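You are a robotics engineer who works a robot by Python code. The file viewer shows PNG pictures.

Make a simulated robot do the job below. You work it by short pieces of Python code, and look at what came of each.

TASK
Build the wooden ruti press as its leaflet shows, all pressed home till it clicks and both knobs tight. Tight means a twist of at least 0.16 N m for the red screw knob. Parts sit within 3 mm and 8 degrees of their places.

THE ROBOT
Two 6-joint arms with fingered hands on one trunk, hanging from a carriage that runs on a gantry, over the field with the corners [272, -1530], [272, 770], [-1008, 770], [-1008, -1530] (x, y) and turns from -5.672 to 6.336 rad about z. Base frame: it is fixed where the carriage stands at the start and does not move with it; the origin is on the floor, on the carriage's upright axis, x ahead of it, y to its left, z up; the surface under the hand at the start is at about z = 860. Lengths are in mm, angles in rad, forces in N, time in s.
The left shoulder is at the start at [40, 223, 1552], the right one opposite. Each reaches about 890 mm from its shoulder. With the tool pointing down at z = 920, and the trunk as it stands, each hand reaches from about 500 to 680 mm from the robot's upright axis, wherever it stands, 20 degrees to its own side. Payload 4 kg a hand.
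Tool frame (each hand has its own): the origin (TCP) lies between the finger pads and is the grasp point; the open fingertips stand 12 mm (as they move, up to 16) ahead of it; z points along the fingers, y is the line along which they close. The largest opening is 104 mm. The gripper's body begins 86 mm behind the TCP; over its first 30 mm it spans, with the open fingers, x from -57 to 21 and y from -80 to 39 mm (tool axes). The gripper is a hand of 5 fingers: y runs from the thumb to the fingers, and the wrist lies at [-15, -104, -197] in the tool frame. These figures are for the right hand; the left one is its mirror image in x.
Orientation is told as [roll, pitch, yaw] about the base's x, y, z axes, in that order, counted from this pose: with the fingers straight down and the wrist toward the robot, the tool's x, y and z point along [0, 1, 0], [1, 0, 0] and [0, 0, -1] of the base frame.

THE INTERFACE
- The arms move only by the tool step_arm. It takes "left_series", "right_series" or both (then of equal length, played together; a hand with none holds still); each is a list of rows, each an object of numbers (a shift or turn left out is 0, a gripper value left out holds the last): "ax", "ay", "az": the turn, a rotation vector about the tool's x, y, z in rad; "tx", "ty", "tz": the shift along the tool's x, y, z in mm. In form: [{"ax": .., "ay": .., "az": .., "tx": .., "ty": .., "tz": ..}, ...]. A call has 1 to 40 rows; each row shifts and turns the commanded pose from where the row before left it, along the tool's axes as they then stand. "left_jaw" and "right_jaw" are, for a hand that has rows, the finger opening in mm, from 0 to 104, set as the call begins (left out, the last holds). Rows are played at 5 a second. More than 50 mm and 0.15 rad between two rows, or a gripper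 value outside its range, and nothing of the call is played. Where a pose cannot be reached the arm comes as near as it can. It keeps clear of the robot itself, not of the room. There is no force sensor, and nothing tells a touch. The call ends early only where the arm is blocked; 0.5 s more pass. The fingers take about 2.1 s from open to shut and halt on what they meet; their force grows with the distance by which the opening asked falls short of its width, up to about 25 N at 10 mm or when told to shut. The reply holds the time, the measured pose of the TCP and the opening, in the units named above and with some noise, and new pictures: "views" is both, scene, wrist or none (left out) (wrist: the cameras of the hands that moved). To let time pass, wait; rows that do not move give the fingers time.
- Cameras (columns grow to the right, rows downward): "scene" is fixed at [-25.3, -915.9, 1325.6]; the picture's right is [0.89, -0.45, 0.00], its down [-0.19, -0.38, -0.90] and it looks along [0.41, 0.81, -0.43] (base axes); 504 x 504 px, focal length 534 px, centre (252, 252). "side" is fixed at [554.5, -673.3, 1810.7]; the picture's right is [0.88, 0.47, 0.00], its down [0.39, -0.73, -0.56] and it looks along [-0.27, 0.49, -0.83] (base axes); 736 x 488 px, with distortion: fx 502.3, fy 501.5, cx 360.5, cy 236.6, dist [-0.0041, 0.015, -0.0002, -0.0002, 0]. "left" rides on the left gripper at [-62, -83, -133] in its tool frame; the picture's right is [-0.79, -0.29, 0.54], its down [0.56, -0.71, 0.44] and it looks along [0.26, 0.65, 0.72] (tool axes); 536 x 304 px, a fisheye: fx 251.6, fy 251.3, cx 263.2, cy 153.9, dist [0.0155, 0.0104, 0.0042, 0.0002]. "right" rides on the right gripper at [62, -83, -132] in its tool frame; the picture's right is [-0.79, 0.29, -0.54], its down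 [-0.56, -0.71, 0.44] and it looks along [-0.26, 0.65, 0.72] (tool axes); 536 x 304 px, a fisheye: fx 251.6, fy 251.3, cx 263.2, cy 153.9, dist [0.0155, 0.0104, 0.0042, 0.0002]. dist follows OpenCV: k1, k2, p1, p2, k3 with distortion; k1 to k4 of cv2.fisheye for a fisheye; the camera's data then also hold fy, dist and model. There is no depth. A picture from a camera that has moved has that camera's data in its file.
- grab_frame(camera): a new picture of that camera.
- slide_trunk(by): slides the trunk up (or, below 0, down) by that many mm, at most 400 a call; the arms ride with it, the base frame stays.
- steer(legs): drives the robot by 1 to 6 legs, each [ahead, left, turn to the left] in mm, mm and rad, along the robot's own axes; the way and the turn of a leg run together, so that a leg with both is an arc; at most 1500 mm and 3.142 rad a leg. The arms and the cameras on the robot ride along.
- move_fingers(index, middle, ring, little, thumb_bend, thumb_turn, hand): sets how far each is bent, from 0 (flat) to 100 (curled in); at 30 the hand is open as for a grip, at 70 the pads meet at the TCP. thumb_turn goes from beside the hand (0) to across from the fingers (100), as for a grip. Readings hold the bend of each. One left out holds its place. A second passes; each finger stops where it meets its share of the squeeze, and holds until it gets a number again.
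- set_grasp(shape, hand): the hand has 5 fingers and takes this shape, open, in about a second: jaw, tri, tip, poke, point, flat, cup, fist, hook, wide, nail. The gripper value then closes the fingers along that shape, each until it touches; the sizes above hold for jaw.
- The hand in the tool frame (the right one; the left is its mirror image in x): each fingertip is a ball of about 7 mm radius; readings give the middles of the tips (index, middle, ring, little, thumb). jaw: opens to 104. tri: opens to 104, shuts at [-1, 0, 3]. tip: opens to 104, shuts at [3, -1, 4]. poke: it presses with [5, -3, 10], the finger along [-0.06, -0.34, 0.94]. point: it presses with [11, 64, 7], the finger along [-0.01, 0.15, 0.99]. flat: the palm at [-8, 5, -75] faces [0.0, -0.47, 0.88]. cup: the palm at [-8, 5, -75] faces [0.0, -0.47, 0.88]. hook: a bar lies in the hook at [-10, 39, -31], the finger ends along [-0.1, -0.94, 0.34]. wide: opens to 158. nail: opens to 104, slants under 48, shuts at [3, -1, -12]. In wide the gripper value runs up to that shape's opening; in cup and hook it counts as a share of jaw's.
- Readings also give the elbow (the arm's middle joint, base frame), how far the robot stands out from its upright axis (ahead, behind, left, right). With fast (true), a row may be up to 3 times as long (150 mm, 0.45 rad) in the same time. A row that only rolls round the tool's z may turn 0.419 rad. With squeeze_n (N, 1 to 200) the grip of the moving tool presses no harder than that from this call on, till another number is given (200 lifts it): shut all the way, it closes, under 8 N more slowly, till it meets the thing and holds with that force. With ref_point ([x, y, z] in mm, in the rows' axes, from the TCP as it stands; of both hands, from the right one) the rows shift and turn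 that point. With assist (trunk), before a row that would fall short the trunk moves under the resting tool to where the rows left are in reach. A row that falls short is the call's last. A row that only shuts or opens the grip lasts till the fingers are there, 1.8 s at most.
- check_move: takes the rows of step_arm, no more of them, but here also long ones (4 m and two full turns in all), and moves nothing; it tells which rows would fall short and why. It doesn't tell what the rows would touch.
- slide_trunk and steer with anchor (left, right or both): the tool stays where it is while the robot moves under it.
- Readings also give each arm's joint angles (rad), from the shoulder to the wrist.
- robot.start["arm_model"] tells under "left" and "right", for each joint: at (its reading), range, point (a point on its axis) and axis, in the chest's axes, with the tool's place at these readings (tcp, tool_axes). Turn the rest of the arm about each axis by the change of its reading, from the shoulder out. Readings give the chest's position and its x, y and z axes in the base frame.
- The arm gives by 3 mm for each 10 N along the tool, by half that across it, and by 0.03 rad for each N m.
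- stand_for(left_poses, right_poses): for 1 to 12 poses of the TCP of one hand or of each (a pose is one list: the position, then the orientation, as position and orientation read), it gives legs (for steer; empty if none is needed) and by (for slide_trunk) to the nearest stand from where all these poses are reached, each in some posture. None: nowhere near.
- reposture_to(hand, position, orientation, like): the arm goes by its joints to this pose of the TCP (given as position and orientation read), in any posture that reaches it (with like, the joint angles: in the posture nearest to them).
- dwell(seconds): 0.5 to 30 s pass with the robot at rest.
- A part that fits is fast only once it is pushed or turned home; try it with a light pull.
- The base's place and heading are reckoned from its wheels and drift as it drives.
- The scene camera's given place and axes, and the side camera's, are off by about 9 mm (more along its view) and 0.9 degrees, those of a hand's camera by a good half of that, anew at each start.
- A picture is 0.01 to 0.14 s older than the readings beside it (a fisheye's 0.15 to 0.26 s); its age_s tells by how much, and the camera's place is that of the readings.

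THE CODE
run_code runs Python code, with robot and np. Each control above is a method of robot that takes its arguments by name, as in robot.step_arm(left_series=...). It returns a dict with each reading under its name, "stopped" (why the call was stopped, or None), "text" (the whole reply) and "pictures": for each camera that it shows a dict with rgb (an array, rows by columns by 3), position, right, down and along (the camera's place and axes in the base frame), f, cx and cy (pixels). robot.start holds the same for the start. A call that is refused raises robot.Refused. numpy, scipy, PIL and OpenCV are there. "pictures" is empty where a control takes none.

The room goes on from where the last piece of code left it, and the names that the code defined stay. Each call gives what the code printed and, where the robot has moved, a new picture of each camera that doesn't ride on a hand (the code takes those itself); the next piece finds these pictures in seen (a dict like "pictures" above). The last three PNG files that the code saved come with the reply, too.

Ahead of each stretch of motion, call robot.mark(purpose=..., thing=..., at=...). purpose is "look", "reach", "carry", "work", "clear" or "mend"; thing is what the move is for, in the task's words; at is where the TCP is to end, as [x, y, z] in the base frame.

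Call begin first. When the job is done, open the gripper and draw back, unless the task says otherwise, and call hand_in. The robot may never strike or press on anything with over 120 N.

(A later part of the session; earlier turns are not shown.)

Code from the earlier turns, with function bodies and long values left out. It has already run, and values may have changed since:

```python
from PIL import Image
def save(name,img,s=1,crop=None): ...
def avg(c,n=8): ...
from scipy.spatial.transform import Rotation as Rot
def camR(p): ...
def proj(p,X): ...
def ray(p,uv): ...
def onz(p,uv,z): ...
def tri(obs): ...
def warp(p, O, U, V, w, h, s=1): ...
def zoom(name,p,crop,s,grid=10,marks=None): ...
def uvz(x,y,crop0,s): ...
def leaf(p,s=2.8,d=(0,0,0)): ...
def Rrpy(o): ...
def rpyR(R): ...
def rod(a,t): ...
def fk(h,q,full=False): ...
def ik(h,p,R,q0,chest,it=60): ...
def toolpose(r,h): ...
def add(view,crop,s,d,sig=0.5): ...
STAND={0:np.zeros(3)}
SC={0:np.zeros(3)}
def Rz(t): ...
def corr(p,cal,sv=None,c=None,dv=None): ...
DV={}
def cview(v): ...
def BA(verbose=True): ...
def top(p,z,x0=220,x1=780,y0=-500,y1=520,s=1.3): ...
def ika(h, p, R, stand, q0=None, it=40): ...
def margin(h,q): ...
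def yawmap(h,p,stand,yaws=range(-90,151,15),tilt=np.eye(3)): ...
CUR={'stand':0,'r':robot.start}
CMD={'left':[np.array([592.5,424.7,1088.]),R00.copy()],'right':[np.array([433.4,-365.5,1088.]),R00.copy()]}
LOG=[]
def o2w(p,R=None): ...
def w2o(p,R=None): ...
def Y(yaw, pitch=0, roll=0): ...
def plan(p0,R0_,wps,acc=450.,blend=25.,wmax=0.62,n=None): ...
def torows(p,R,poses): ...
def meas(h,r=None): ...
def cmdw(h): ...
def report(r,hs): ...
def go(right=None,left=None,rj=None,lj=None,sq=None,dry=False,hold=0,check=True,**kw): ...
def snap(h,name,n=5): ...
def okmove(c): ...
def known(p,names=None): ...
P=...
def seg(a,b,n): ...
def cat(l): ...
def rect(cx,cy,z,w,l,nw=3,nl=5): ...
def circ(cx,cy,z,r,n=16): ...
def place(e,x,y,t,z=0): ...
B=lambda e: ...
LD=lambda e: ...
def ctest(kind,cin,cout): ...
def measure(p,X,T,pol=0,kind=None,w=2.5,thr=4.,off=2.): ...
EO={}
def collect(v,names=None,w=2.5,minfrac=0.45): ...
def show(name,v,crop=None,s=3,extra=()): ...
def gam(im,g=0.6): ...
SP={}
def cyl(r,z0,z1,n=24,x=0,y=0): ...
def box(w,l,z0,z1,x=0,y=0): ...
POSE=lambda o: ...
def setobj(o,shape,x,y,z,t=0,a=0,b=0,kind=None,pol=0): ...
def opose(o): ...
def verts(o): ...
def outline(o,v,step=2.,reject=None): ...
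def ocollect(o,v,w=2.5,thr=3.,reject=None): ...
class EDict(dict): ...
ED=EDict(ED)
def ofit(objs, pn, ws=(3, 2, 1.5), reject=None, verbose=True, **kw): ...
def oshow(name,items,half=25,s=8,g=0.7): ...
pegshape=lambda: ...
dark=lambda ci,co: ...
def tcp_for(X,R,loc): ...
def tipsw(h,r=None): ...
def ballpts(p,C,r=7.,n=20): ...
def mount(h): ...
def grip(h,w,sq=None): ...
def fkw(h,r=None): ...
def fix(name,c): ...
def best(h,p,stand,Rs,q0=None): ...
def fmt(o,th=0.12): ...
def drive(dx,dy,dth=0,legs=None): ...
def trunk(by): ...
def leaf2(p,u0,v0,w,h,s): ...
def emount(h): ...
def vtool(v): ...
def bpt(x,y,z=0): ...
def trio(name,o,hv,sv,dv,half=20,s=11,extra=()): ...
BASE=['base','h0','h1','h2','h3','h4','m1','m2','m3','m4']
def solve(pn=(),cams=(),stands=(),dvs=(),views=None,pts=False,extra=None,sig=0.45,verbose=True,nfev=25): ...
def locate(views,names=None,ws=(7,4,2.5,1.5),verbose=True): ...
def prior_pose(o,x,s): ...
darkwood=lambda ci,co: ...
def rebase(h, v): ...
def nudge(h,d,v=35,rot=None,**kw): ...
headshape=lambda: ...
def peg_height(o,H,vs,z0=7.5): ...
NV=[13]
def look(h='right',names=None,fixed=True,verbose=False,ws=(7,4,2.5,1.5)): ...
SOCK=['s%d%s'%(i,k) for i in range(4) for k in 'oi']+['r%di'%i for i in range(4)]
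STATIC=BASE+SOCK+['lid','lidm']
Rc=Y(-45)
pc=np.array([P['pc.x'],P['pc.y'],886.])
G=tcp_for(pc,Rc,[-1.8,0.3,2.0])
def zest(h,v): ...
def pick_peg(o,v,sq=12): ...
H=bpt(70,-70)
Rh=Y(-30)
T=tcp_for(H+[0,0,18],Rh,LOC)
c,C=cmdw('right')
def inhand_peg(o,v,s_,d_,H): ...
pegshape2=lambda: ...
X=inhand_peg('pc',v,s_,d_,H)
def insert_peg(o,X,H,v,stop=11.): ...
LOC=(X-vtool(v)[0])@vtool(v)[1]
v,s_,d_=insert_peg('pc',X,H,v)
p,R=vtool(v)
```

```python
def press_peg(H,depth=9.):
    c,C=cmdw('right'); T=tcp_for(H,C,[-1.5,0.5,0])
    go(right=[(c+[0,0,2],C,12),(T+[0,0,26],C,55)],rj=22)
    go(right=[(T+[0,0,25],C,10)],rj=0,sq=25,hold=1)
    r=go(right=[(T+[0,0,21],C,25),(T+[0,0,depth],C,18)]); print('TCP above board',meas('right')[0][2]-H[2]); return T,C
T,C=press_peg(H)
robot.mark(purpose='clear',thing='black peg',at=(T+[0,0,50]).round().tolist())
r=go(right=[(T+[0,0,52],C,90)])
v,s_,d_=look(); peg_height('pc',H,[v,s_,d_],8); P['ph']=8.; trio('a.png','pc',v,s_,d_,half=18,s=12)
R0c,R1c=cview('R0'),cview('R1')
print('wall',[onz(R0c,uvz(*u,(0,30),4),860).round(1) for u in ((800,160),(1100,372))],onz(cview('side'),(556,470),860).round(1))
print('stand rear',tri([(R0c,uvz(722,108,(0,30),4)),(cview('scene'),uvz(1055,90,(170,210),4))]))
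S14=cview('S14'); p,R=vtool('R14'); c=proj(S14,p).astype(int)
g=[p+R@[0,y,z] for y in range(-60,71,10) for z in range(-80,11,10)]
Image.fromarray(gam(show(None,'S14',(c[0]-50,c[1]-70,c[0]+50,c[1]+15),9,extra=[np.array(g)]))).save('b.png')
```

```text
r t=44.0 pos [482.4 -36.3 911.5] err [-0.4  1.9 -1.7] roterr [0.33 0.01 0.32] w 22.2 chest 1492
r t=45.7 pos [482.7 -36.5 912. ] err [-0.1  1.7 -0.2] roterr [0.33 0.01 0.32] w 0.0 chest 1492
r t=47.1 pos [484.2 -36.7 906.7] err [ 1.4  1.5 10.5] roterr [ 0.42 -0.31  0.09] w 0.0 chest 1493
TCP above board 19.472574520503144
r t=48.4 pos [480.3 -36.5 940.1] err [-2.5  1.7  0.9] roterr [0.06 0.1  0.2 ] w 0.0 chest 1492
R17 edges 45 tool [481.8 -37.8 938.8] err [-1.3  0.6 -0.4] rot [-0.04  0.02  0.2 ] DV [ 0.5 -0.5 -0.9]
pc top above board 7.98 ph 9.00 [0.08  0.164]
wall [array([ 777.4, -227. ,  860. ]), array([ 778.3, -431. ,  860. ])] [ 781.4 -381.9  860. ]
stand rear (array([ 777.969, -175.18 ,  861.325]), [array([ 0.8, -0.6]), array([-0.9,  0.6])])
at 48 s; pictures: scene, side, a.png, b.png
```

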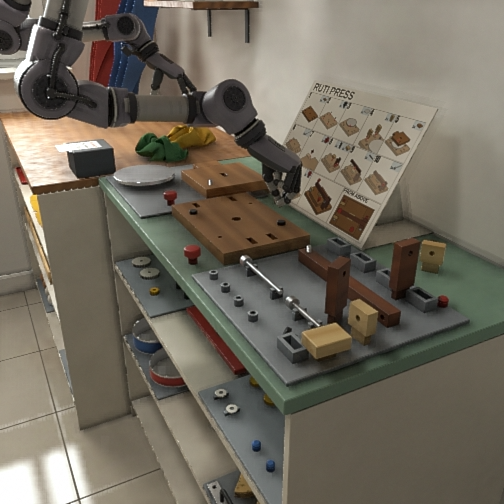

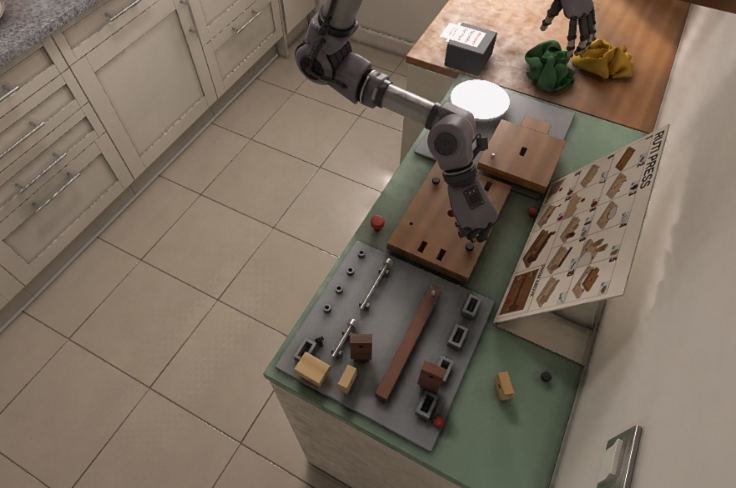

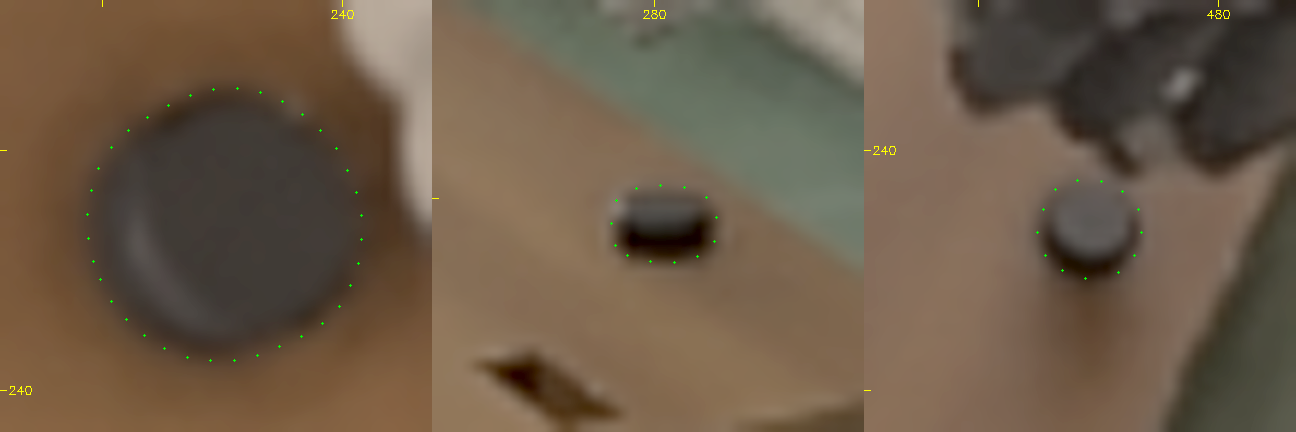

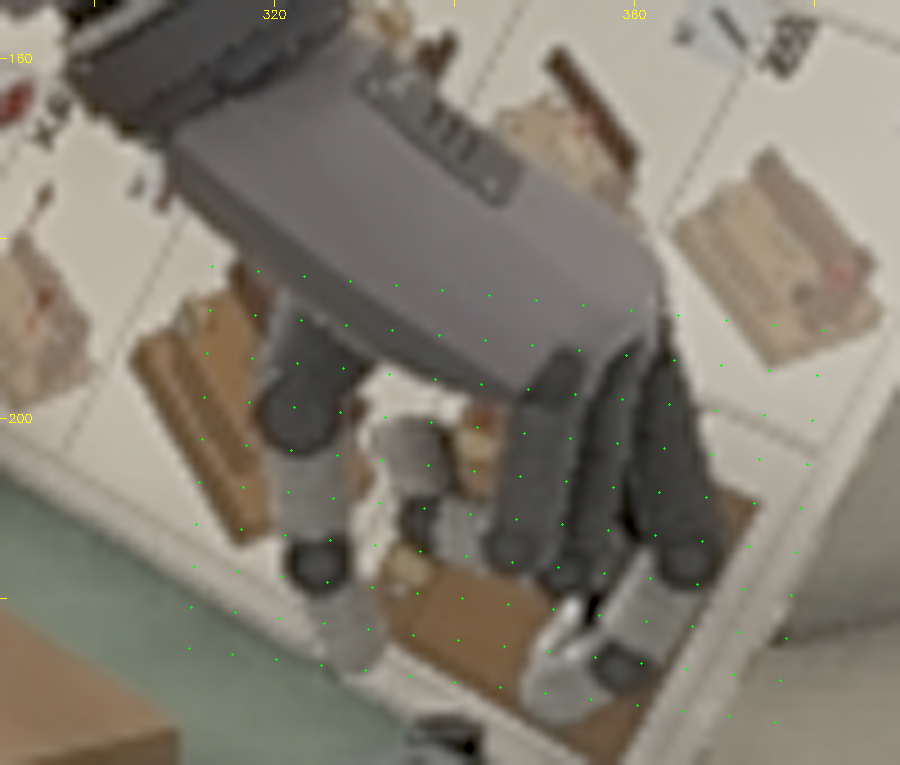

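```python
YS={y:Y(y,-4) for y in range(-50,121,10)}
TG={'d':(716,-235,880),'d+':(700,-235,950),'h1':(342,-40,900),'h1+':(350,-50,950),'h4':(482,100,900),'a':(299,-374,880)}
for stand in [(200,130,0,1492),(220,170,0,1492),(240,200,0,1492),(260,230,0,1492),(180,130,0,1492)]:
    print(stand,' | '.join(k+':'+fmt(best('right',p,stand,YS),0.1) for k,p in TG.items()))
print('regrip poses')
for name,p in (('h4',(482,100,900)),('h1',(342,-40,900))):
  for stand in [(177,273,0,1492),(60,330,0,1492),(0,250,0,1492),(60,330,0,1430)]:
    print(name,stand,'pick55:',fmt(best('right',np.array(p)+[-30,-20,0],stand,{y:Y(y,0,-55) for y in range(-60,151,15)}),0.1),' ins-35:',fmt(best('right',p,stand,{y:Y(y,0,35) for y in range(-60,151,15)}),0.1))
print(Y(0,0,-55).round(2))
```

```text
(200, 130, 0, 1492) d:-50,-40,-30,-20,-10,0,10,20,30,40,50,60 | d+:-50,-40,-30,-20,-10,0,10,20,30,40,50,60,70,80,90,100 | h1:20,30,40,50,60,70,80,90,100,110,120 | h1+:20,30,40,50,60,70,80,90,100,110 | h4: | a:-50,-40,-30,10,40,50,60,70,80,90,100,110,120
(220, 170, 0, 1492) d:-50,-40,-30,-20,-10,0,10,20,30,40,50,60 | d+:-50,-40,-30,-20,-10,0,10,20,30,40,50,60,70,80,90,100 | h1:-30,0,10,20,30,40,50,60,70,80,90,100,110,120 | h1+:30,40,50,60,70,80,90,100,110,120 | h4:80,90,100 | a:-50,10,20,30,40,50,60,80,90,100,110,120
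(240, 200, 0, 1492) d:-50,-40,-30,-20,-10,0,10,20,30,40,50,60 | d+:-50,-40,-30,-20,-10,0,10,20,30,40,50,60,70,80,90,100 | h1:-40,-30,30,40,50,60,70,80,90,100,110,120 | h1+:60,70,80,90,100,110,120 | h4:60,70,80,90,100,110 | a:10,20,30,40,50,60,70,80,90,100,110,120
(260, 230, 0, 1492) d:-50,-40,-30,-20,-10,0,10,20,30,40,50,60 | d+:-50,-40,-30,-20,-10,0,10,20,30,40,50,60,70,80,90,100 | h1:-50,60,70,80,90,100,110,120 | h1+:80,90,100,110,120 | h4:40,50,60,70,80,90,100,110 | a:0,10,20,30,40,50,100,110,120
(180, 130, 0, 1492) d:-50,-40,-30,-20,-10,0,10,20,30,40,50,60 | d+:-50,-40,-30,-20,-10,0,10,20,30,40,50,60,70,80,90 | h1:20,30,40,50,60,70,80,90,100,110,120 | h1+:20,30,40,50,60,70,80,90,100,110 | h4: | a:-50,-40,-30,10,40,50,60,70,80,90,100,110,120
regrip poses
h4 (177, 273, 0, 1492) pick55: 30,60,75,90,105,120  ins-35: -60,-45,-30,-15,0,15,30,45,60,75
h4 (60, 330, 0, 1492) pick55: -45,0,15,30,60,75,90,105,120  ins-35: -60,-45,-30,-15,0,15,30,45,60,75
h4 (0, 250, 0, 1492) pick55: 30,60,75,90,105,120  ins-35: -45,-30,-15,0,15,30,45
h4 (60, 330, 0, 1430) pick55: -60,15,30,45,60,75,90,105,120,135  ins-35: -60,-45,-30,-15,0,15,30,45,60,75
h1 (177, 273, 0, 1492) pick55: -60,-45,-30,-15,0,15,30,45,60  ins-35: 0,15,30,45,60,75,90
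h1 (60, 330, 0, 1492) pick55: -60,-45,-30,-15,0,15,30,60  ins-35: -60,-15,0,15,30,45,60,75
h1 (0, 250, 0, 1492) pick55: -60,-45,-30,-15,0,15,30,75,90  ins-35: -60,-45,-30,-15,0,15,30,45,60,75
h1 (60, 330, 0, 1430) pick55: -60,-45,-30,-15,0,15,30  ins-35: -60,-45,0,15,30,45,60,75
[[ 0.    1.    0.  ]
 [ 0.57  0.   -0.82]
 [-0.82  0.   -0.57]]
at 48 s; pictures: none, as the robot has not moved
```

```python
Rd=Y(20,-3); pd=np.array([P['pd.x'],P['pd.y'],878.2]); G=tcp_for(pd,Rd,[-1.8,0.3,2.0])
robot.mark(purpose='reach',thing='black peg',at=G.round().tolist())
r=drive(0,-135)
r=go(right=[([570,-232,965],Y(8),220,50),(G+[-12,0,68],Rd,200),(G+[-2,0,18],Rd,55)],rj=30)
v,s_,d_=look()
setobj('pd',pegshape2,*pd,kind=dark,pol=1); ofit({'pd':[v]},['pd.x','pd.y'],ws=(6,4,2)); trio('a.png','pd',v,s_,d_,half=30,s=7); show('b.png',v,None,2,extra=[seg((778,-400,860),(778,-100,860),40)[0]])
```

```text
r t=49.9 pos [ 482.5 -169.9  938.7] err [-2.5  1.7  0.9] roterr [0.06 0.1  0.2 ] w 0.0 chest 1493
l t=49.9 pos [ 466.9  423.4 1034.3] err [0.7 0.5 0.6] roterr [-0.15 -0.31 -0.06] w 103.6 chest 1493
carriage [175.9, 139.7, 0.006]
r t=54.1 pos [ 711.1 -232.1  899.8] err [-1.4  1.9  1.6] roterr [-0.1   0.11  0.1 ] w 29.8 chest 1493
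R18 edges 0 tool [ 711.6 -232.   899.2] err [-0.9  2.   1. ] rot [-0.17 -0.   -0.03] DV [0. 0. 0.]
n 38 med px 0.17 pd.x=716.2(0.12) pd.y=-235.4(0.093)
{'pd@R18': 36}
at 54 s; pictures: scene, side, a.png, b.png
```

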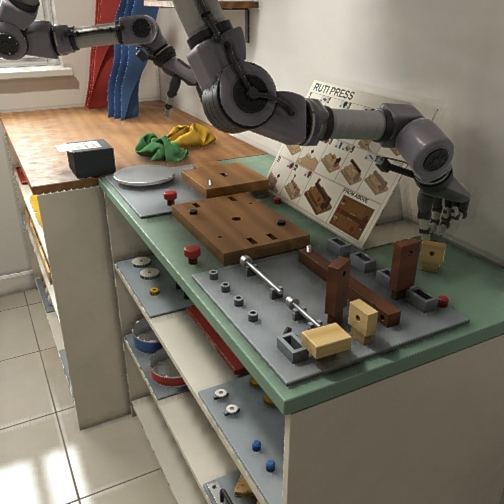

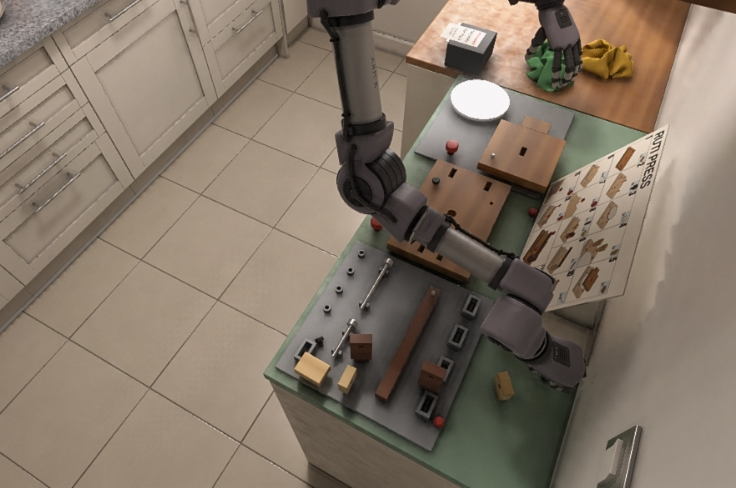

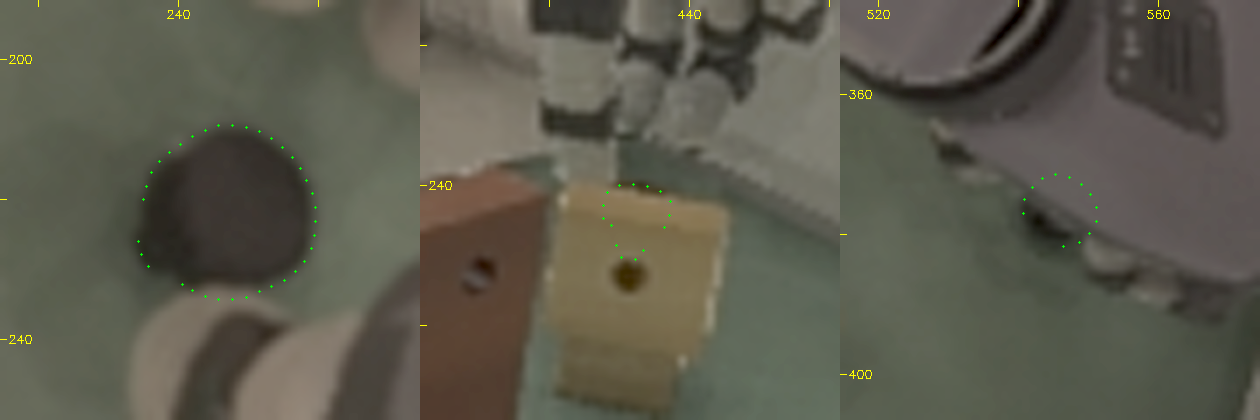

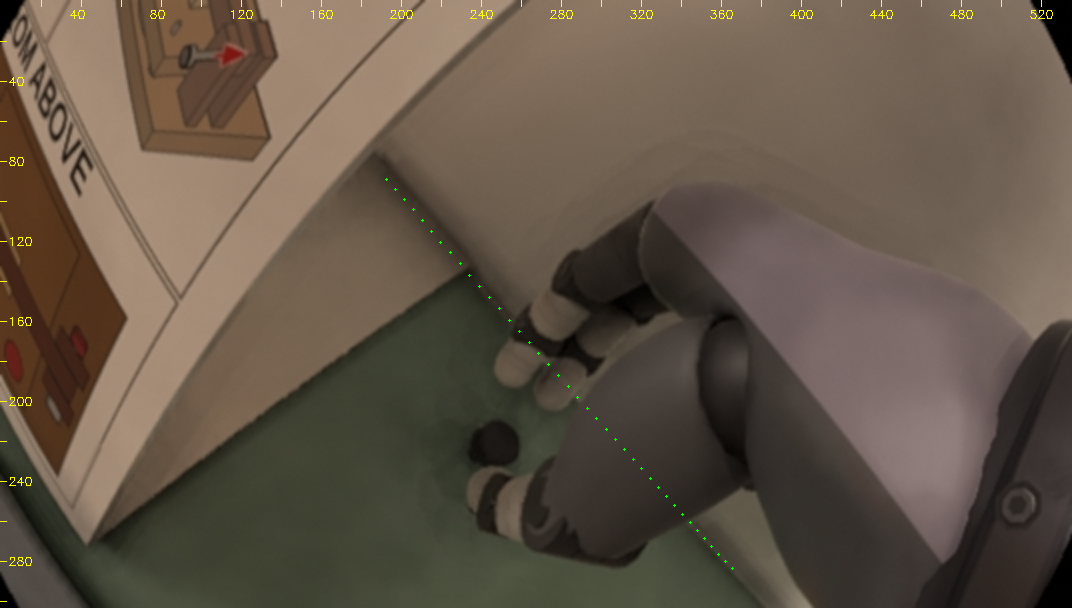

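```python
pick_peg('pd',v)
H=bpt(-70,-70); Rh=Y(35,-3); LOC=np.array([-2.1,-0.8,2.0]); T=tcp_for(H+[0,0,18],Rh,LOC)
robot.mark(purpose='carry',thing='black peg',at=T.round().tolist())
c,C=cmdw('right')
r=go(right=[(c+[-4,0,30],C,100),(c+[-25,0,80],C,180),([540,-200,960],Y(26,-3),230,60),(T+[4,-6,30],Rh,220),(T+[0,0,4],Rh,50)])
BASE.remove('h2'); STATIC=BASE+SOCK+['lid','lidm']
v,s_,d_=look(verbose=True); print(r['right_fingertips'])
X=inhand_peg('pd',v,s_,d_,H); trio('a.png','pd',v,s_,d_,half=16,s=14,extra=[ED['h1'][0]()[0]])
```

```text
r t=55.4 pos [ 715.1 -233.   880.8] err [-1.   2.9  2.4] roterr [-0.1   0.11  0.1 ] w 29.8 chest 1493
r t=56.7 pos [ 714.8 -232.9  880.4] err [-1.3  3.   2. ] roterr [-0.1   0.11  0.1 ] w 10.8 chest 1493
[[6.7, 9.0, 3.9], [-10.4, 11.8, 3.2], [-25.6, -7.2, -58.0], [-42.1, -9.5, -65.0], [-0.6, -14.0, 1.8]]
r t=60.6 pos [338.5 -35.4 912.1] err [-3.3  2.4  0.8] roterr [-0.13  0.28  0.01] w 8.6 chest 1493
n 133 med px 0.09 
stand 2 [0.42 1.47] -0.023
R19 {'base': 47, 'h0': 16, 'h4': 12, 'm3': 16, 'm4': 16, 'lid': 17} [-0.05  0.03 -0.78] [ 0.    0.11 -0.  ]
R19 edges 124 tool [338.9 -35.9 912.6] err [-1.9  1.3  1.4] rot [-0.14  0.33  0.05] DV [-0.   0.  -0.8]
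[[5.8, 8.6, 4.3], [-9.9, 12.5, 4.1], [-26.3, -4.7, -65.0], [-43.0, -7.7, -69.8], [0.2, -14.4, 3.1]]
n 26 med px 0.22 pd.x=340.9(0.34) pd.y=-39.1(0.15) pd.z=911.7(0.43)
{'pd@R19': 15, 'pd@S19': 5}
loc [-3.743 -0.283  0.902] peg-hole [-1.545  0.833 24.492]
at 61 s; pictures: scene, side, a.png
```

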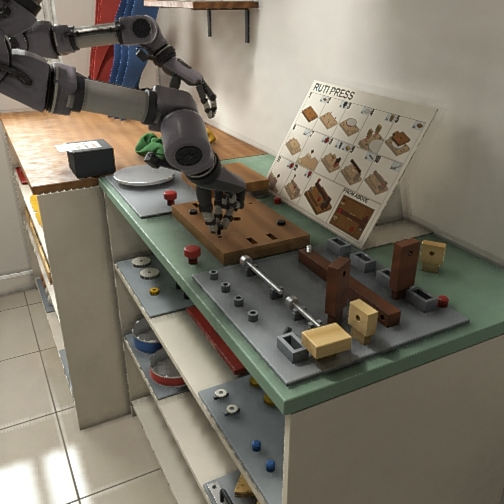

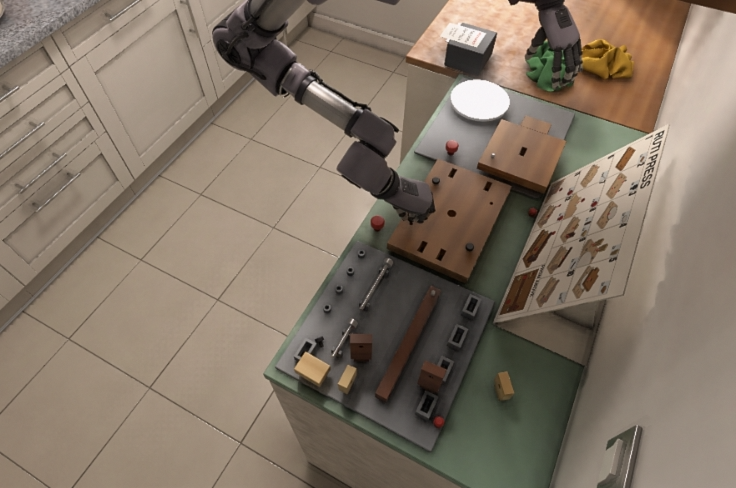

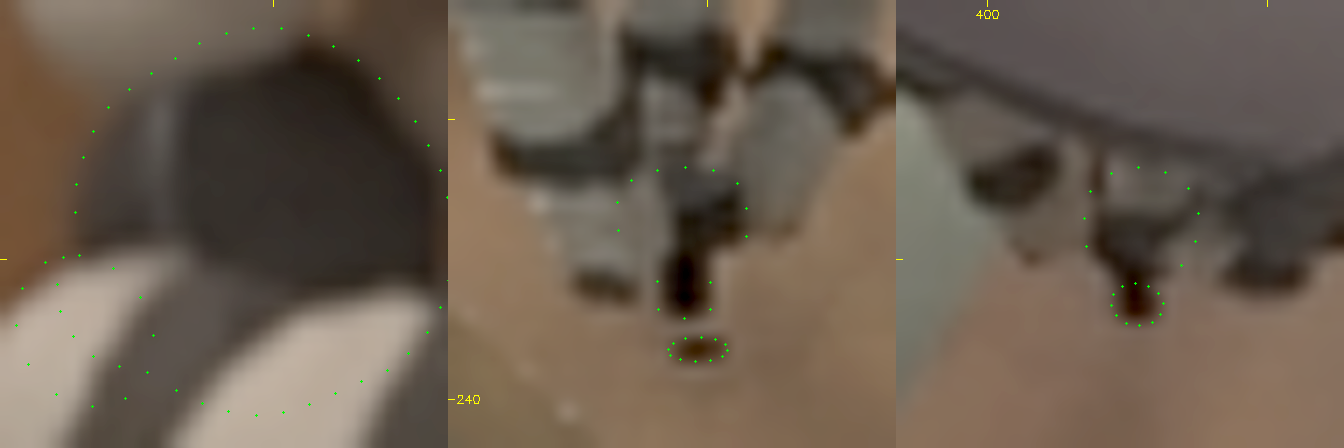

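```python
LOC=(X-vtool(v)[0])@vtool(v)[1]
v,s_,d_=insert_peg('pd',X,H,v)
p,R=vtool(v); setobj('pd',pegshape2,*(p+R@LOC),kind=darkwood,pol=1); print(opose('pd')[0]-H); trio('a.png','pd',v,s_,d_,half=16,s=14)
```

```text
r t=61.9 pos [340.1 -36.3 899.8] err [-0.4  0.4  1.6] roterr [-0.24  0.35  0.12] w 8.5 chest 1492
R20 edges 119 tool [340.1 -36.8 899.9] err [-0.6  0.4  1.7] rot [-0.15  0.31  0.07] DV [ 0.2 -0.5 -0.4]
[[5.8, 8.6, 4.3], [-9.9, 12.5, 4.1], [-26.3, -4.7, -65.0], [-43.0, -7.7, -69.8], [0.2, -14.4, 3.1]]
[-0.339 -0.097 11.783]
at 62 s; pictures: scene, side, a.png
```

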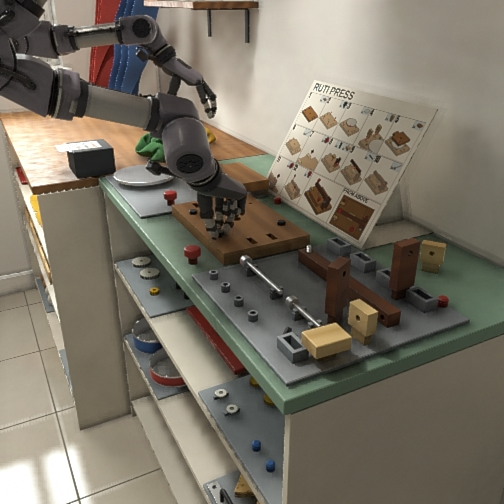

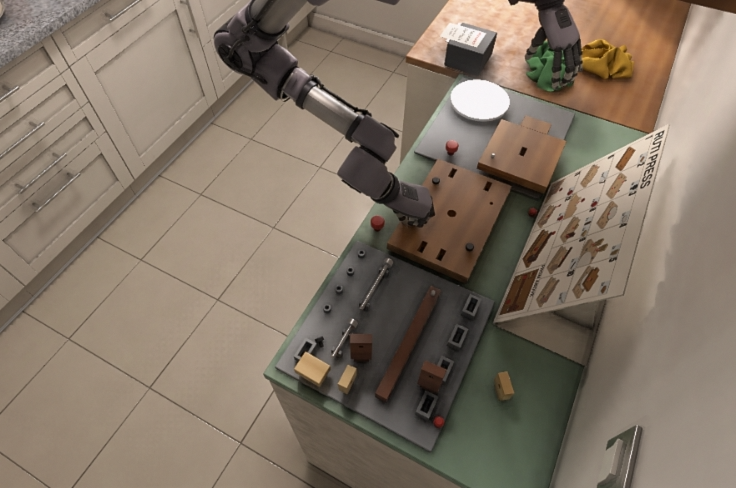

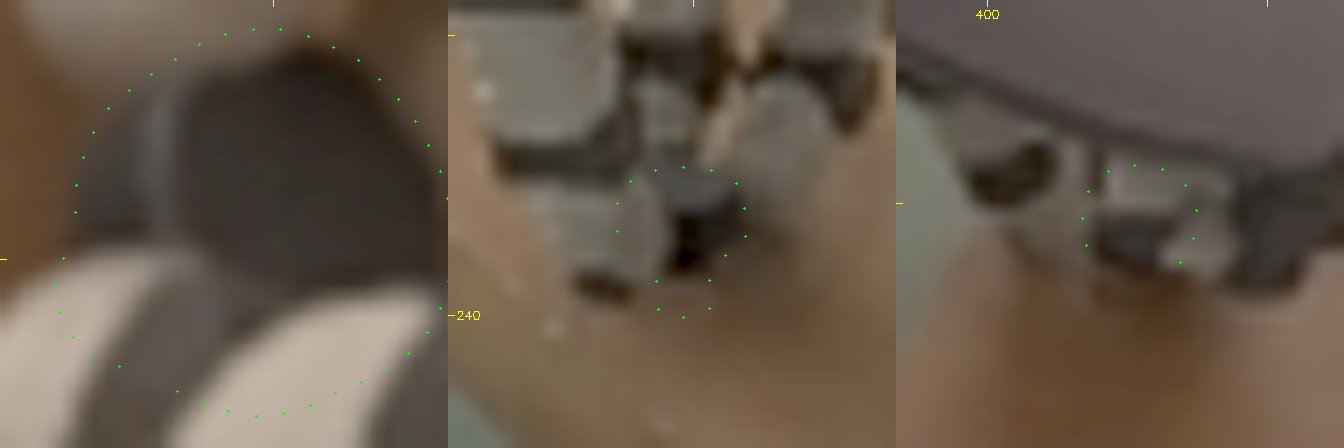

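```python
T,C=press_peg(H)
robot.mark(purpose='clear',thing='black peg',at=(T+[0,0,50]).round().tolist())
r=go(right=[(T+[0,0,52],C,90)],rj=0)
v,s_,d_=look(); peg_height('pd',H,[v,s_,d_],8); P['ph']=8.
BASE.remove('h1'); STATIC=BASE+SOCK+['lid','lidm']
R1c=cview('R1'); R3c=cview('R3')
im=[top(cview(d_),z,250,420,-470,-290,3.6) for z in (880,)]+[top(R1c,886,250,420,-470,-290,3.6)]
Image.fromarray(gam(np.hstack(im))).save('a.png')
for yaw in (-38,-48):
  for roll in (0,-15,-25): print(yaw,roll,[(round(e,1),q.round(2)) for q,e in [ika('right',(301,-375,882),Y(yaw,0,roll),(176,140,0,1492),CUR['r']['right_joint angles'],80)]])
print(CUR['r']['right_joint angles'])
```

```text
r t=63.0 pos [341.4 -37.9 913.6] err [0.2 1.1 0.4] roterr [-0.24  0.35  0.12] w 20.8 chest 1492
r t=64.1 pos [338.7 -37.7 911.8] err [-2.5  1.3 -0.4] roterr [-0.24  0.35  0.12] w 4.1 chest 1492
r t=65.5 pos [344.1 -39.2 908.3] err [ 2.9 -0.2 12.1] roterr [ 0.26 -0.57 -0.  ] w 0.0 chest 1492
TCP above board 21.072574520503053
r t=66.8 pos [341.3 -37.9 939. ] err [ 0.1  1.1 -0.2] roterr [-0.21  0.3   0.18] w 0.0 chest 1492
R21 edges 131 tool [340.6 -38.4 939.3] err [-0.1  0.8  0.1] rot [-0.18  0.37  0.05] DV [-1.  -0.3 -0.2]
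pd top above board 10.86 ph 7.02 [-0.091  0.146]
-38 0 [(np.float64(0.0), array([-0.98,  0.66,  0.  ,  1.56, -0.79, -0.38,  2.  ]))]
-38 -15 [(np.float64(0.0), array([-0.88,  0.52,  0.  ,  1.67, -0.59, -0.69,  1.46]))]
-38 -25 [(np.float64(0.0), array([-0.8 ,  0.42,  0.  ,  1.66, -0.64, -0.86,  1.28]))]
-48 0 [(np.float64(0.0), array([-0.95,  0.6 ,  0.  ,  1.62, -0.62, -0.53,  1.9 ]))]
-48 -15 [(np.float64(0.0), array([-0.84,  0.48,  0.  ,  1.69, -0.51, -0.84,  1.48]))]
-48 -25 [(np.float64(0.0), array([-0.75,  0.39,  0.  ,  1.67, -0.57, -1.  ,  1.3 ]))]
[-0.897, -0.11, 0.0, 2.272, 0.48, -0.88, -0.929]
at 67 s; pictures: scene, side, a.png
```

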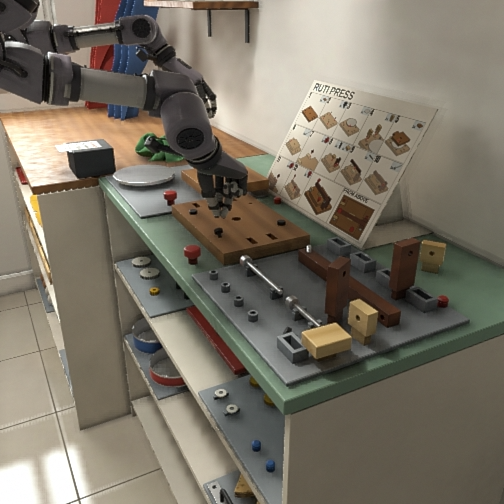

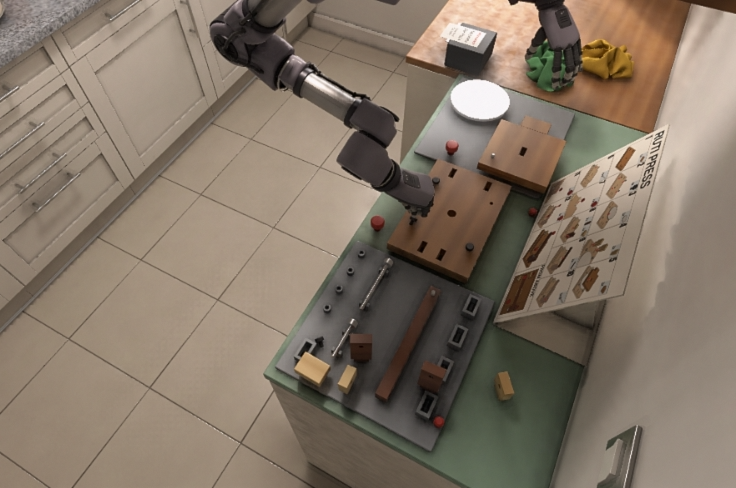

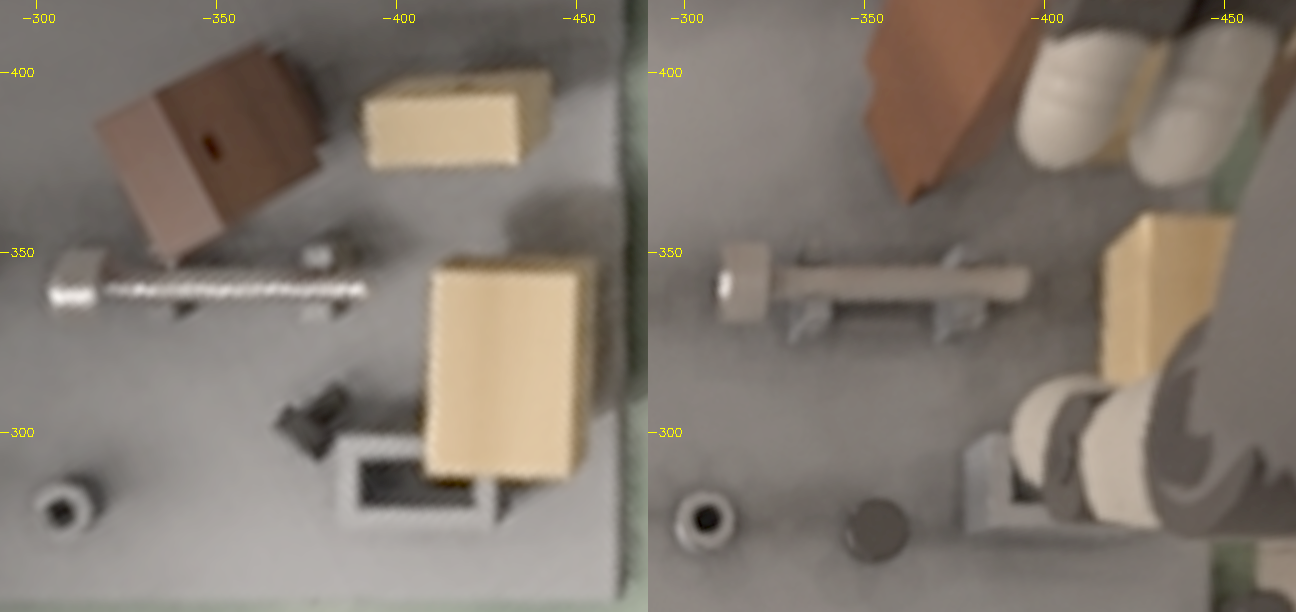

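```python
trio('a.png','pd',v,s_,d_,half=18,s=12,extra=[circ(*H,9,24)[0]])
for l in LOG[-5:]: print(l['clock'],l['right_position'],l['right_fingertips'][0],l['right_fingertips'][1],l['right_fingertips'][4],l['right_bend'])
print(H)
```

```text
61.9 [339.7, -37.8, 899.8] [5.8, 8.6, 4.3] [-9.9, 12.5, 4.1] [0.2, -14.4, 3.1] [68.0, 66.0, 100.0, 100.0, 65.0, 100.0]
63.0 [340.7, -38.9, 913.6] [7.0, 16.7, 4.1] [-9.9, 18.0, 4.6] [-0.2, -20.5, 3.3] [63.0, 61.0, 100.0, 100.0, 61.0, 100.0]
64.1 [338.0, -38.7, 911.8] [6.4, 10.3, 4.3] [-9.0, 5.6, 3.5] [0.0, -9.2, 3.0] [68.0, 70.0, 95.0, 96.0, 68.0, 100.0]
65.5 [343.4, -40.2, 908.3] [6.1, 9.2, 3.8] [-9.9, 2.4, 4.5] [-0.5, -3.2, 1.7] [68.0, 71.0, 97.0, 98.0, 71.0, 100.0]
66.8 [340.6, -38.9, 939.0] [5.1, 4.0, 3.0] [-10.0, 2.8, 4.0] [0.9, -2.9, 2.3] [71.0, 71.0, 98.0, 99.0, 71.0, 100.0]
[342.407 -39.932 887.227]
at 67 s; pictures: a.png
```

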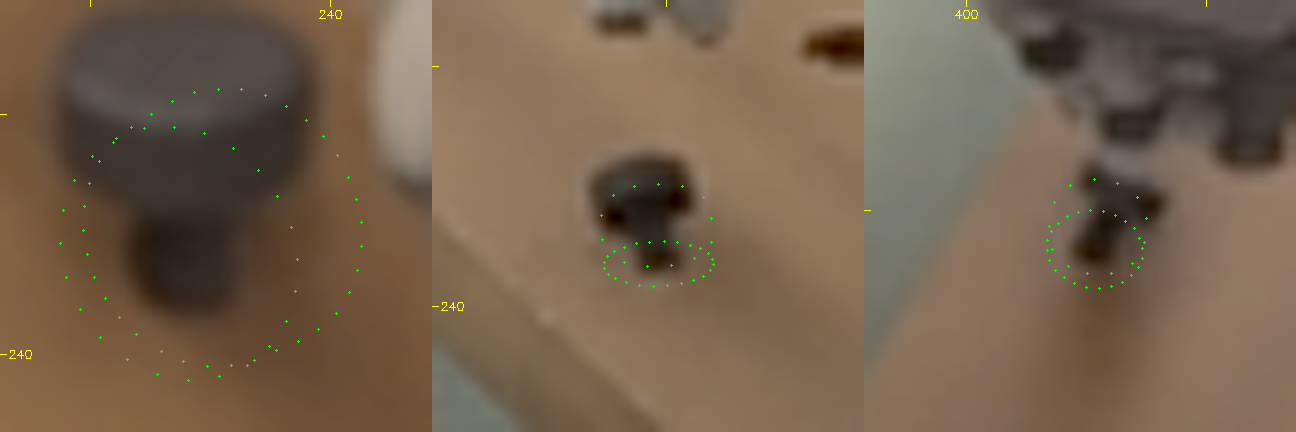

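```python
v,s_,d_=look()
setobj('pd',pegshape2,H[0],H[1]+10,H[2]+13,np.radians(95),0,np.radians(40),kind=darkwood,pol=1)
ofit({'pd':[v,s_,d_]},['pd.x','pd.y','pd.z','pd.t','pd.b'],ws=(5,3,2,1.5))
c,R=opose('pd'); print('top',c-H,'axis',R[:,2],np.degrees([P['pd.t'],P['pd.b']]),'tip',c-18*R[:,2]-H,'low',verts('pd')[0][:,2].min()-H[2])
trio('a.png','pd',v,s_,d_,half=20,s=11,extra=[circ(*H,4.2,12)[0]])
```

```text
R22 edges 131 tool [340.5 -38.4 939.3] err [0.1 0.9 0.1] rot [-0.18  0.37  0.06] DV [-0.7 -0.2 -0.2]
n 69 med px 0.18 pd.x=343.5(0.25) pd.y=-28.5(0.16) pd.z=899.0(0.34) pd.t=1.45(0.029) pd.b=0.801(0.026)
{'pd@R22': 37, 'pd@S22': 14, 'pd@D22': 13}
top [ 1.142 11.402 11.815] axis [0.083 0.713 0.696] [83.341 45.879] tip [-0.356 -1.433 -0.716] low 0.6201040070179715
at 67 s; pictures: a.png
```

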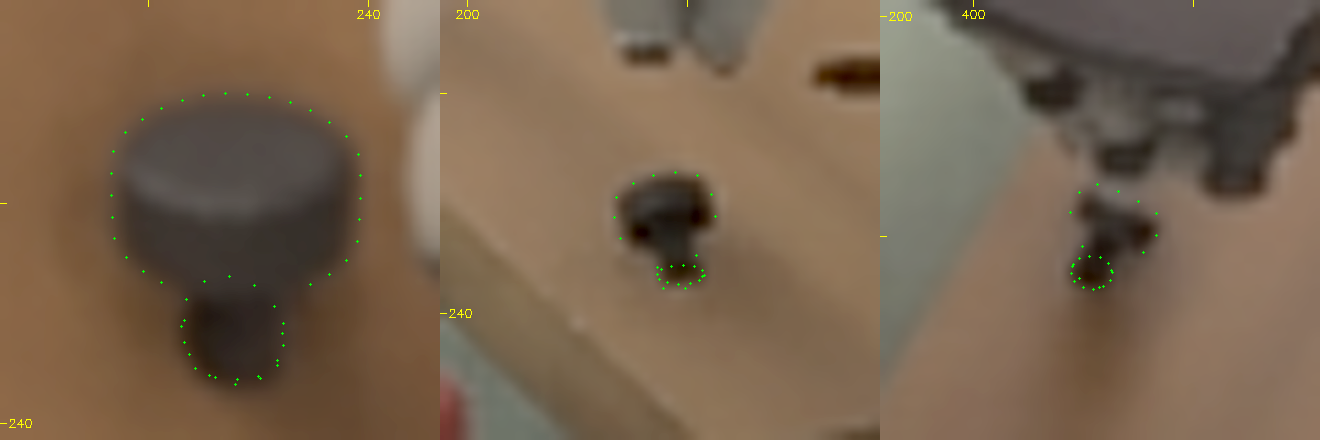

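```python
def chk(h,stand,poses,q0=None):
    q=np.array(q0 if q0 is not None else CUR['r'][h+'_joint angles']); out=[]
    for name,p,R in poses:
        q,e=ika(h,p,R,stand,q,100); out.append('%s e%.0f m%.2f q5 %.2f el %.2f'%(name,e,margin(h,q),q[5],q[3]))
    return ' | '.join(out)
poses=[('d',(343,-31,897),Y(-7,0,-23)),('dI',(342,-40,900),Y(-7,0,23)),('a',(301,-375,882),Y(-45,0,-18)),('set',(440,90,900),Y(0,0,0)),('re',(436,90,897),Y(90,0,-55)),('ins',(482,100,900),Y(30,0,35))]
for stand in [(30,250,0,1492),(50,280,0,1492),(30,300,0,1492),(0,280,0,1492),(60,250,0,1492)]: print(stand,chk('right',stand,poses))
print(robot.stand_for(right_poses=[list(map(float,p))+list(rpyR(R)) for n,p,R in poses])['text'])
```

```text
(30, 250, 0, 1492) d e0 m0.19 q5 -0.69 el 1.70 | dI e0 m0.63 q5 -0.63 el 1.88 | a e0 m0.79 q5 -0.81 el 1.34 | set e0 m0.08 q5 -0.80 el 1.65 | re e0 m0.43 q5 -0.76 el 1.72 | ins e0 m0.50 q5 -1.23 el 1.31
(50, 280, 0, 1492) d e0 m0.28 q5 -0.69 el 1.74 | dI e0 m0.56 q5 -0.55 el 1.87 | a e0 m0.75 q5 -0.73 el 1.29 | set e0 m0.15 q5 -0.82 el 1.72 | re e0 m0.52 q5 -0.73 el 1.76 | ins e0 m0.58 q5 -1.24 el 1.37
(30, 300, 0, 1492) d e0 m0.34 q5 -0.72 el 1.72 | dI e0 m0.62 q5 -0.56 el 1.82 | a e0 m0.84 q5 -0.70 el 1.19 | set e0 m0.22 q5 -0.84 el 1.69 | re e0 m0.53 q5 -0.74 el 1.71 | ins e0 m0.61 q5 -1.24 el 1.26
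(0, 280, 0, 1492) d e0 m0.29 q5 -0.74 el 1.66 | dI e0 m0.71 q5 -0.64 el 1.80 | a e0 m0.92 q5 -0.76 el 1.19 | set e0 m0.18 q5 -0.83 el 1.60 | re e0 m0.51 q5 -0.76 el 1.65 | ins e0 m0.56 q5 -1.23 el 1.14
(60, 250, 0, 1492) d e0 m0.19 q5 -0.65 el 1.74 | dI e0 m0.54 q5 -0.58 el 1.92 | a e0 m0.69 q5 -0.79 el 1.39 | set e0 m0.06 q5 -0.78 el 1.72 | re e0 m0.44 q5 -0.75 el 1.78 | ins e0 m0.51 q5 -1.23 el 1.43
legs: [[75.0, 150.0, 0.0], [0.0, 0.0, -0.262]]
by: 0.0
at 67 s; pictures: scene, side
```

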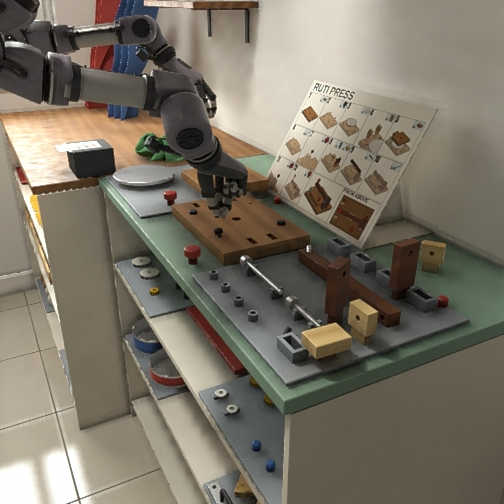

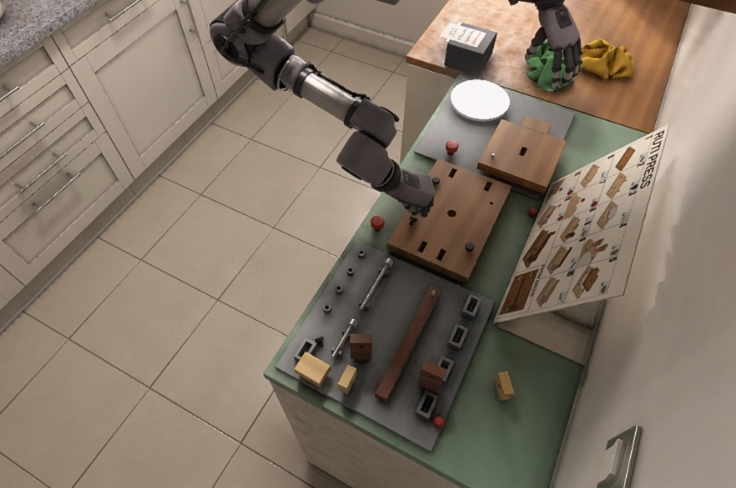

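```python
def drive(dx,dy,dth=0,legs=None,anchor=None):
    before={h:toolpose(CUR['r'],h) for h in CMD}; err={h:(before[h][0]-CMD[h][0],before[h][1]@CMD[h][1].T) for h in CMD}
    kw={'anchor':anchor} if anchor else {}
    r=robot.steer(legs=legs or [[float(dx),float(dy),float(dth)]],**kw)
    s=CUR['stand']+1; STAND[s]=STAND[s-1].copy(); SP[s]=STAND[s].copy(); SC[s]=np.array([400.,0,0]); CUR['stand']=s
    for h in CMD:
        p,R=toolpose(r,h); CMD[h]=[p-0.3*err[h][0],Rot.from_rotvec(0.5*Rot.from_matrix(err[h][1]).as_rotvec()).as_matrix().T@R]
    report(r,['right','left']); print('carriage',r['robot x, y, heading']); return r
c,R=opose('pd'); PC=c-4*R[:,2]
robot.mark(purpose='mend',thing='black peg',at=PC.round().tolist())
r=drive(-136,160,anchor='right')
r=robot.set_grasp(shape='tip',hand='right'); report(r,['right']); print(r['right_fingertips'])
yawd=np.degrees(P['pd.t'])-90; Rg=Y(yawd,0,-23); G=tcp_for(PC,Rg,[4,0,5])
r=go(right=[(G+[0,0,42],Y(5,0,-15),120),(G+[0,0,20],Rg,60)],rj=30,hold=2); print(r['right_fingertips'])
v,s_,d_=look(verbose=True)
trio('a.png','pd',v,s_,d_,half=32,s=7,extra=[ballpts(cview(v),c) for c in tipsw('right')[[0,4]]])
```

```text
r t=71.8 pos [337.8 -35.6 940.2] err [ 0.   0.3 -0.1] roterr [-0.1   0.15  0.09] w 0.0 chest 1491
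l t=71.8 pos [ 327.5  584.3 1035.2] err [0.4 0.1 0.5] roterr [-0.08 -0.16 -0.03] w 103.6 chest 1491
carriage [39.3, 305.0, 0.01]
r t=72.7 pos [337.7 -35.2 940.2] err [-0.1  0.7 -0.1] roterr [-0.01  0.21  0.09] w 97.1 chest 1491
[[10.8, 52.9, 4.5], [-9.3, -5.6, -45.5], [-26.5, -7.7, -57.6], [-42.3, -8.5, -63.9], [-0.4, -51.3, 4.5]]
r t=75.7 pos [342.7 -32.6 923.4] err [-0.3  0.5  1. ] roterr [0.1  0.16 0.1 ] w 30.8 chest 1491
[[6.9, 20.3, 4.1], [-9.8, -3.7, -46.5], [-26.5, -6.3, -55.0], [-42.4, -10.3, -62.2], [1.0, -23.3, 2.7]]
n 73 med px 0.09 
stand 3 [0.78 1.09] -0.076
R23 {'base': 25, 'h0': 16, 'm1': 13, 'm3': 10} [0.04 0.02 1.22] [-0.06  0.01 -0.  ]
R23 edges 64 tool [344.4 -31.7 922.6] err [0.6 0.9 0.1] rot [0.08 0.08 0.12] DV [0.  0.  1.2]
at 76 s; pictures: scene, side, a.png
```

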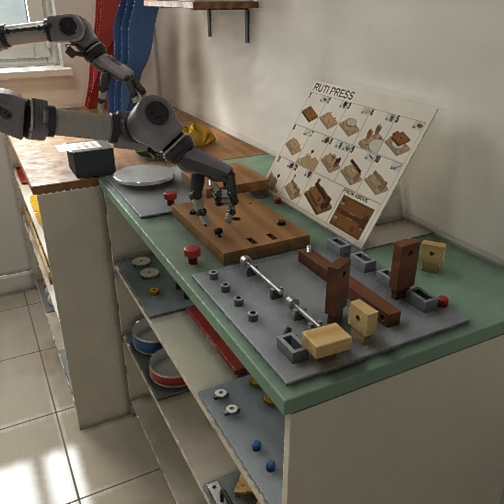

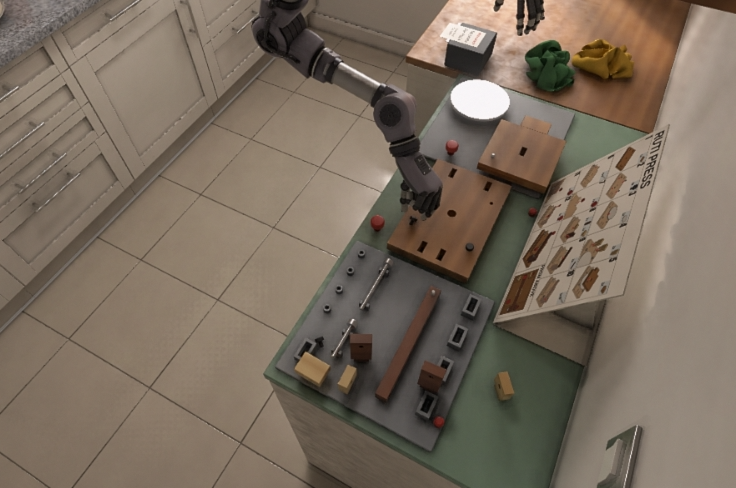

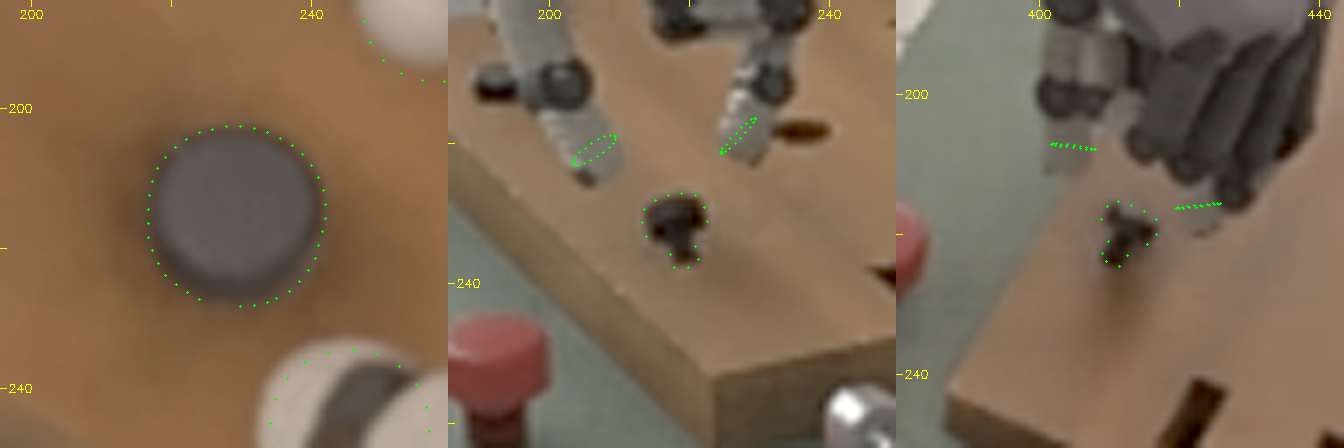

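```python
SK=Rz(np.radians(10.3)); PP=np.array([3.6,-1,5.])
ofit({'pd':[v,s_,d_]},['pd.x','pd.y','pd.z','pd.t','pd.b'],ws=(2,1.5))
c,R=opose('pd'); PC=c-4*R[:,2]; ax=R[:,2]; yawd=np.degrees(P['pd.t'])-90; tilt=np.degrees(P['pd.b'])
rebase('right',v); Rg=Y(yawd,0,-23)@SK; G=tcp_for(PC,Rg,PP)
r=go(right=[(G+[0,0,10],Rg,35,4),(G+[0,0,-0.7],Rg,25)])
r=grip('right',0,10); print(r['right_fingertips'])
Ri=Y(yawd,0,-23+tilt)@SK; T=tcp_for(H+[0,0,14+4],Ri,PP)
Rm=Y(yawd,0,-23+0.15*tilt)@SK
r=go(right=[(tcp_for(PC+[0,0,7],Rm,PP),Rm,25,3),(T,Ri,25)],wmax=0.45)
v,s_,d_=look(); print(r['right_fingertips'])
p,R=vtool(v); x0=p+R@PP+[0,0,4]
setobj('pd',pegshape2,*x0,0,0,0,kind=darkwood,pol=1); trio('a.png','pd',v,s_,d_,half=20,s=11,extra=[ED['h1'][0]()[0]])
```

```text
n 65 med px 0.23 pd.x=343.5(0.26) pd.y=-28.1(0.24) pd.z=899.2(0.31) pd.t=1.51(0.056) pd.b=0.765(0.051)
{'pd@R23': 35, 'pd@S23': 14, 'pd@D23': 11}
r t=76.9 pos [343.6 -33.1 901.3] err [ 0.  -0.7 -0.4] roterr [-0.16  0.15  0.13] w 30.9 chest 1491
r t=77.6 pos [343.2 -32.4 903.3] err [-0.4 -0.   1.6] roterr [-0.12  0.08  0.25] w 22.2 chest 1491
[[7.0, 16.2, 5.3], [-9.8, -3.7, -46.5], [-26.5, -6.3, -55.0], [-42.4, -10.3, -62.2], [-0.5, -23.8, 2.9]]
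r t=80.0 pos [341.1 -46.2 909.1] err [-1.3 -1.   0.5] roterr [-0.06  0.15  0.  ] w 0.1 chest 1491
R24 edges 219 tool [341.9 -46.7 909. ] err [-1.  -1.1  0.4] rot [-0.52  0.25  0.1 ] DV [ 0.3 -0.4 -0.3]
[[5.1, -5.9, 0.7], [-10.0, -2.4, -57.6], [-27.5, -4.4, -65.6], [-42.9, -6.8, -69.9], [0.0, -14.0, 1.6]]
at 80 s; pictures: scene, side, a.png
```

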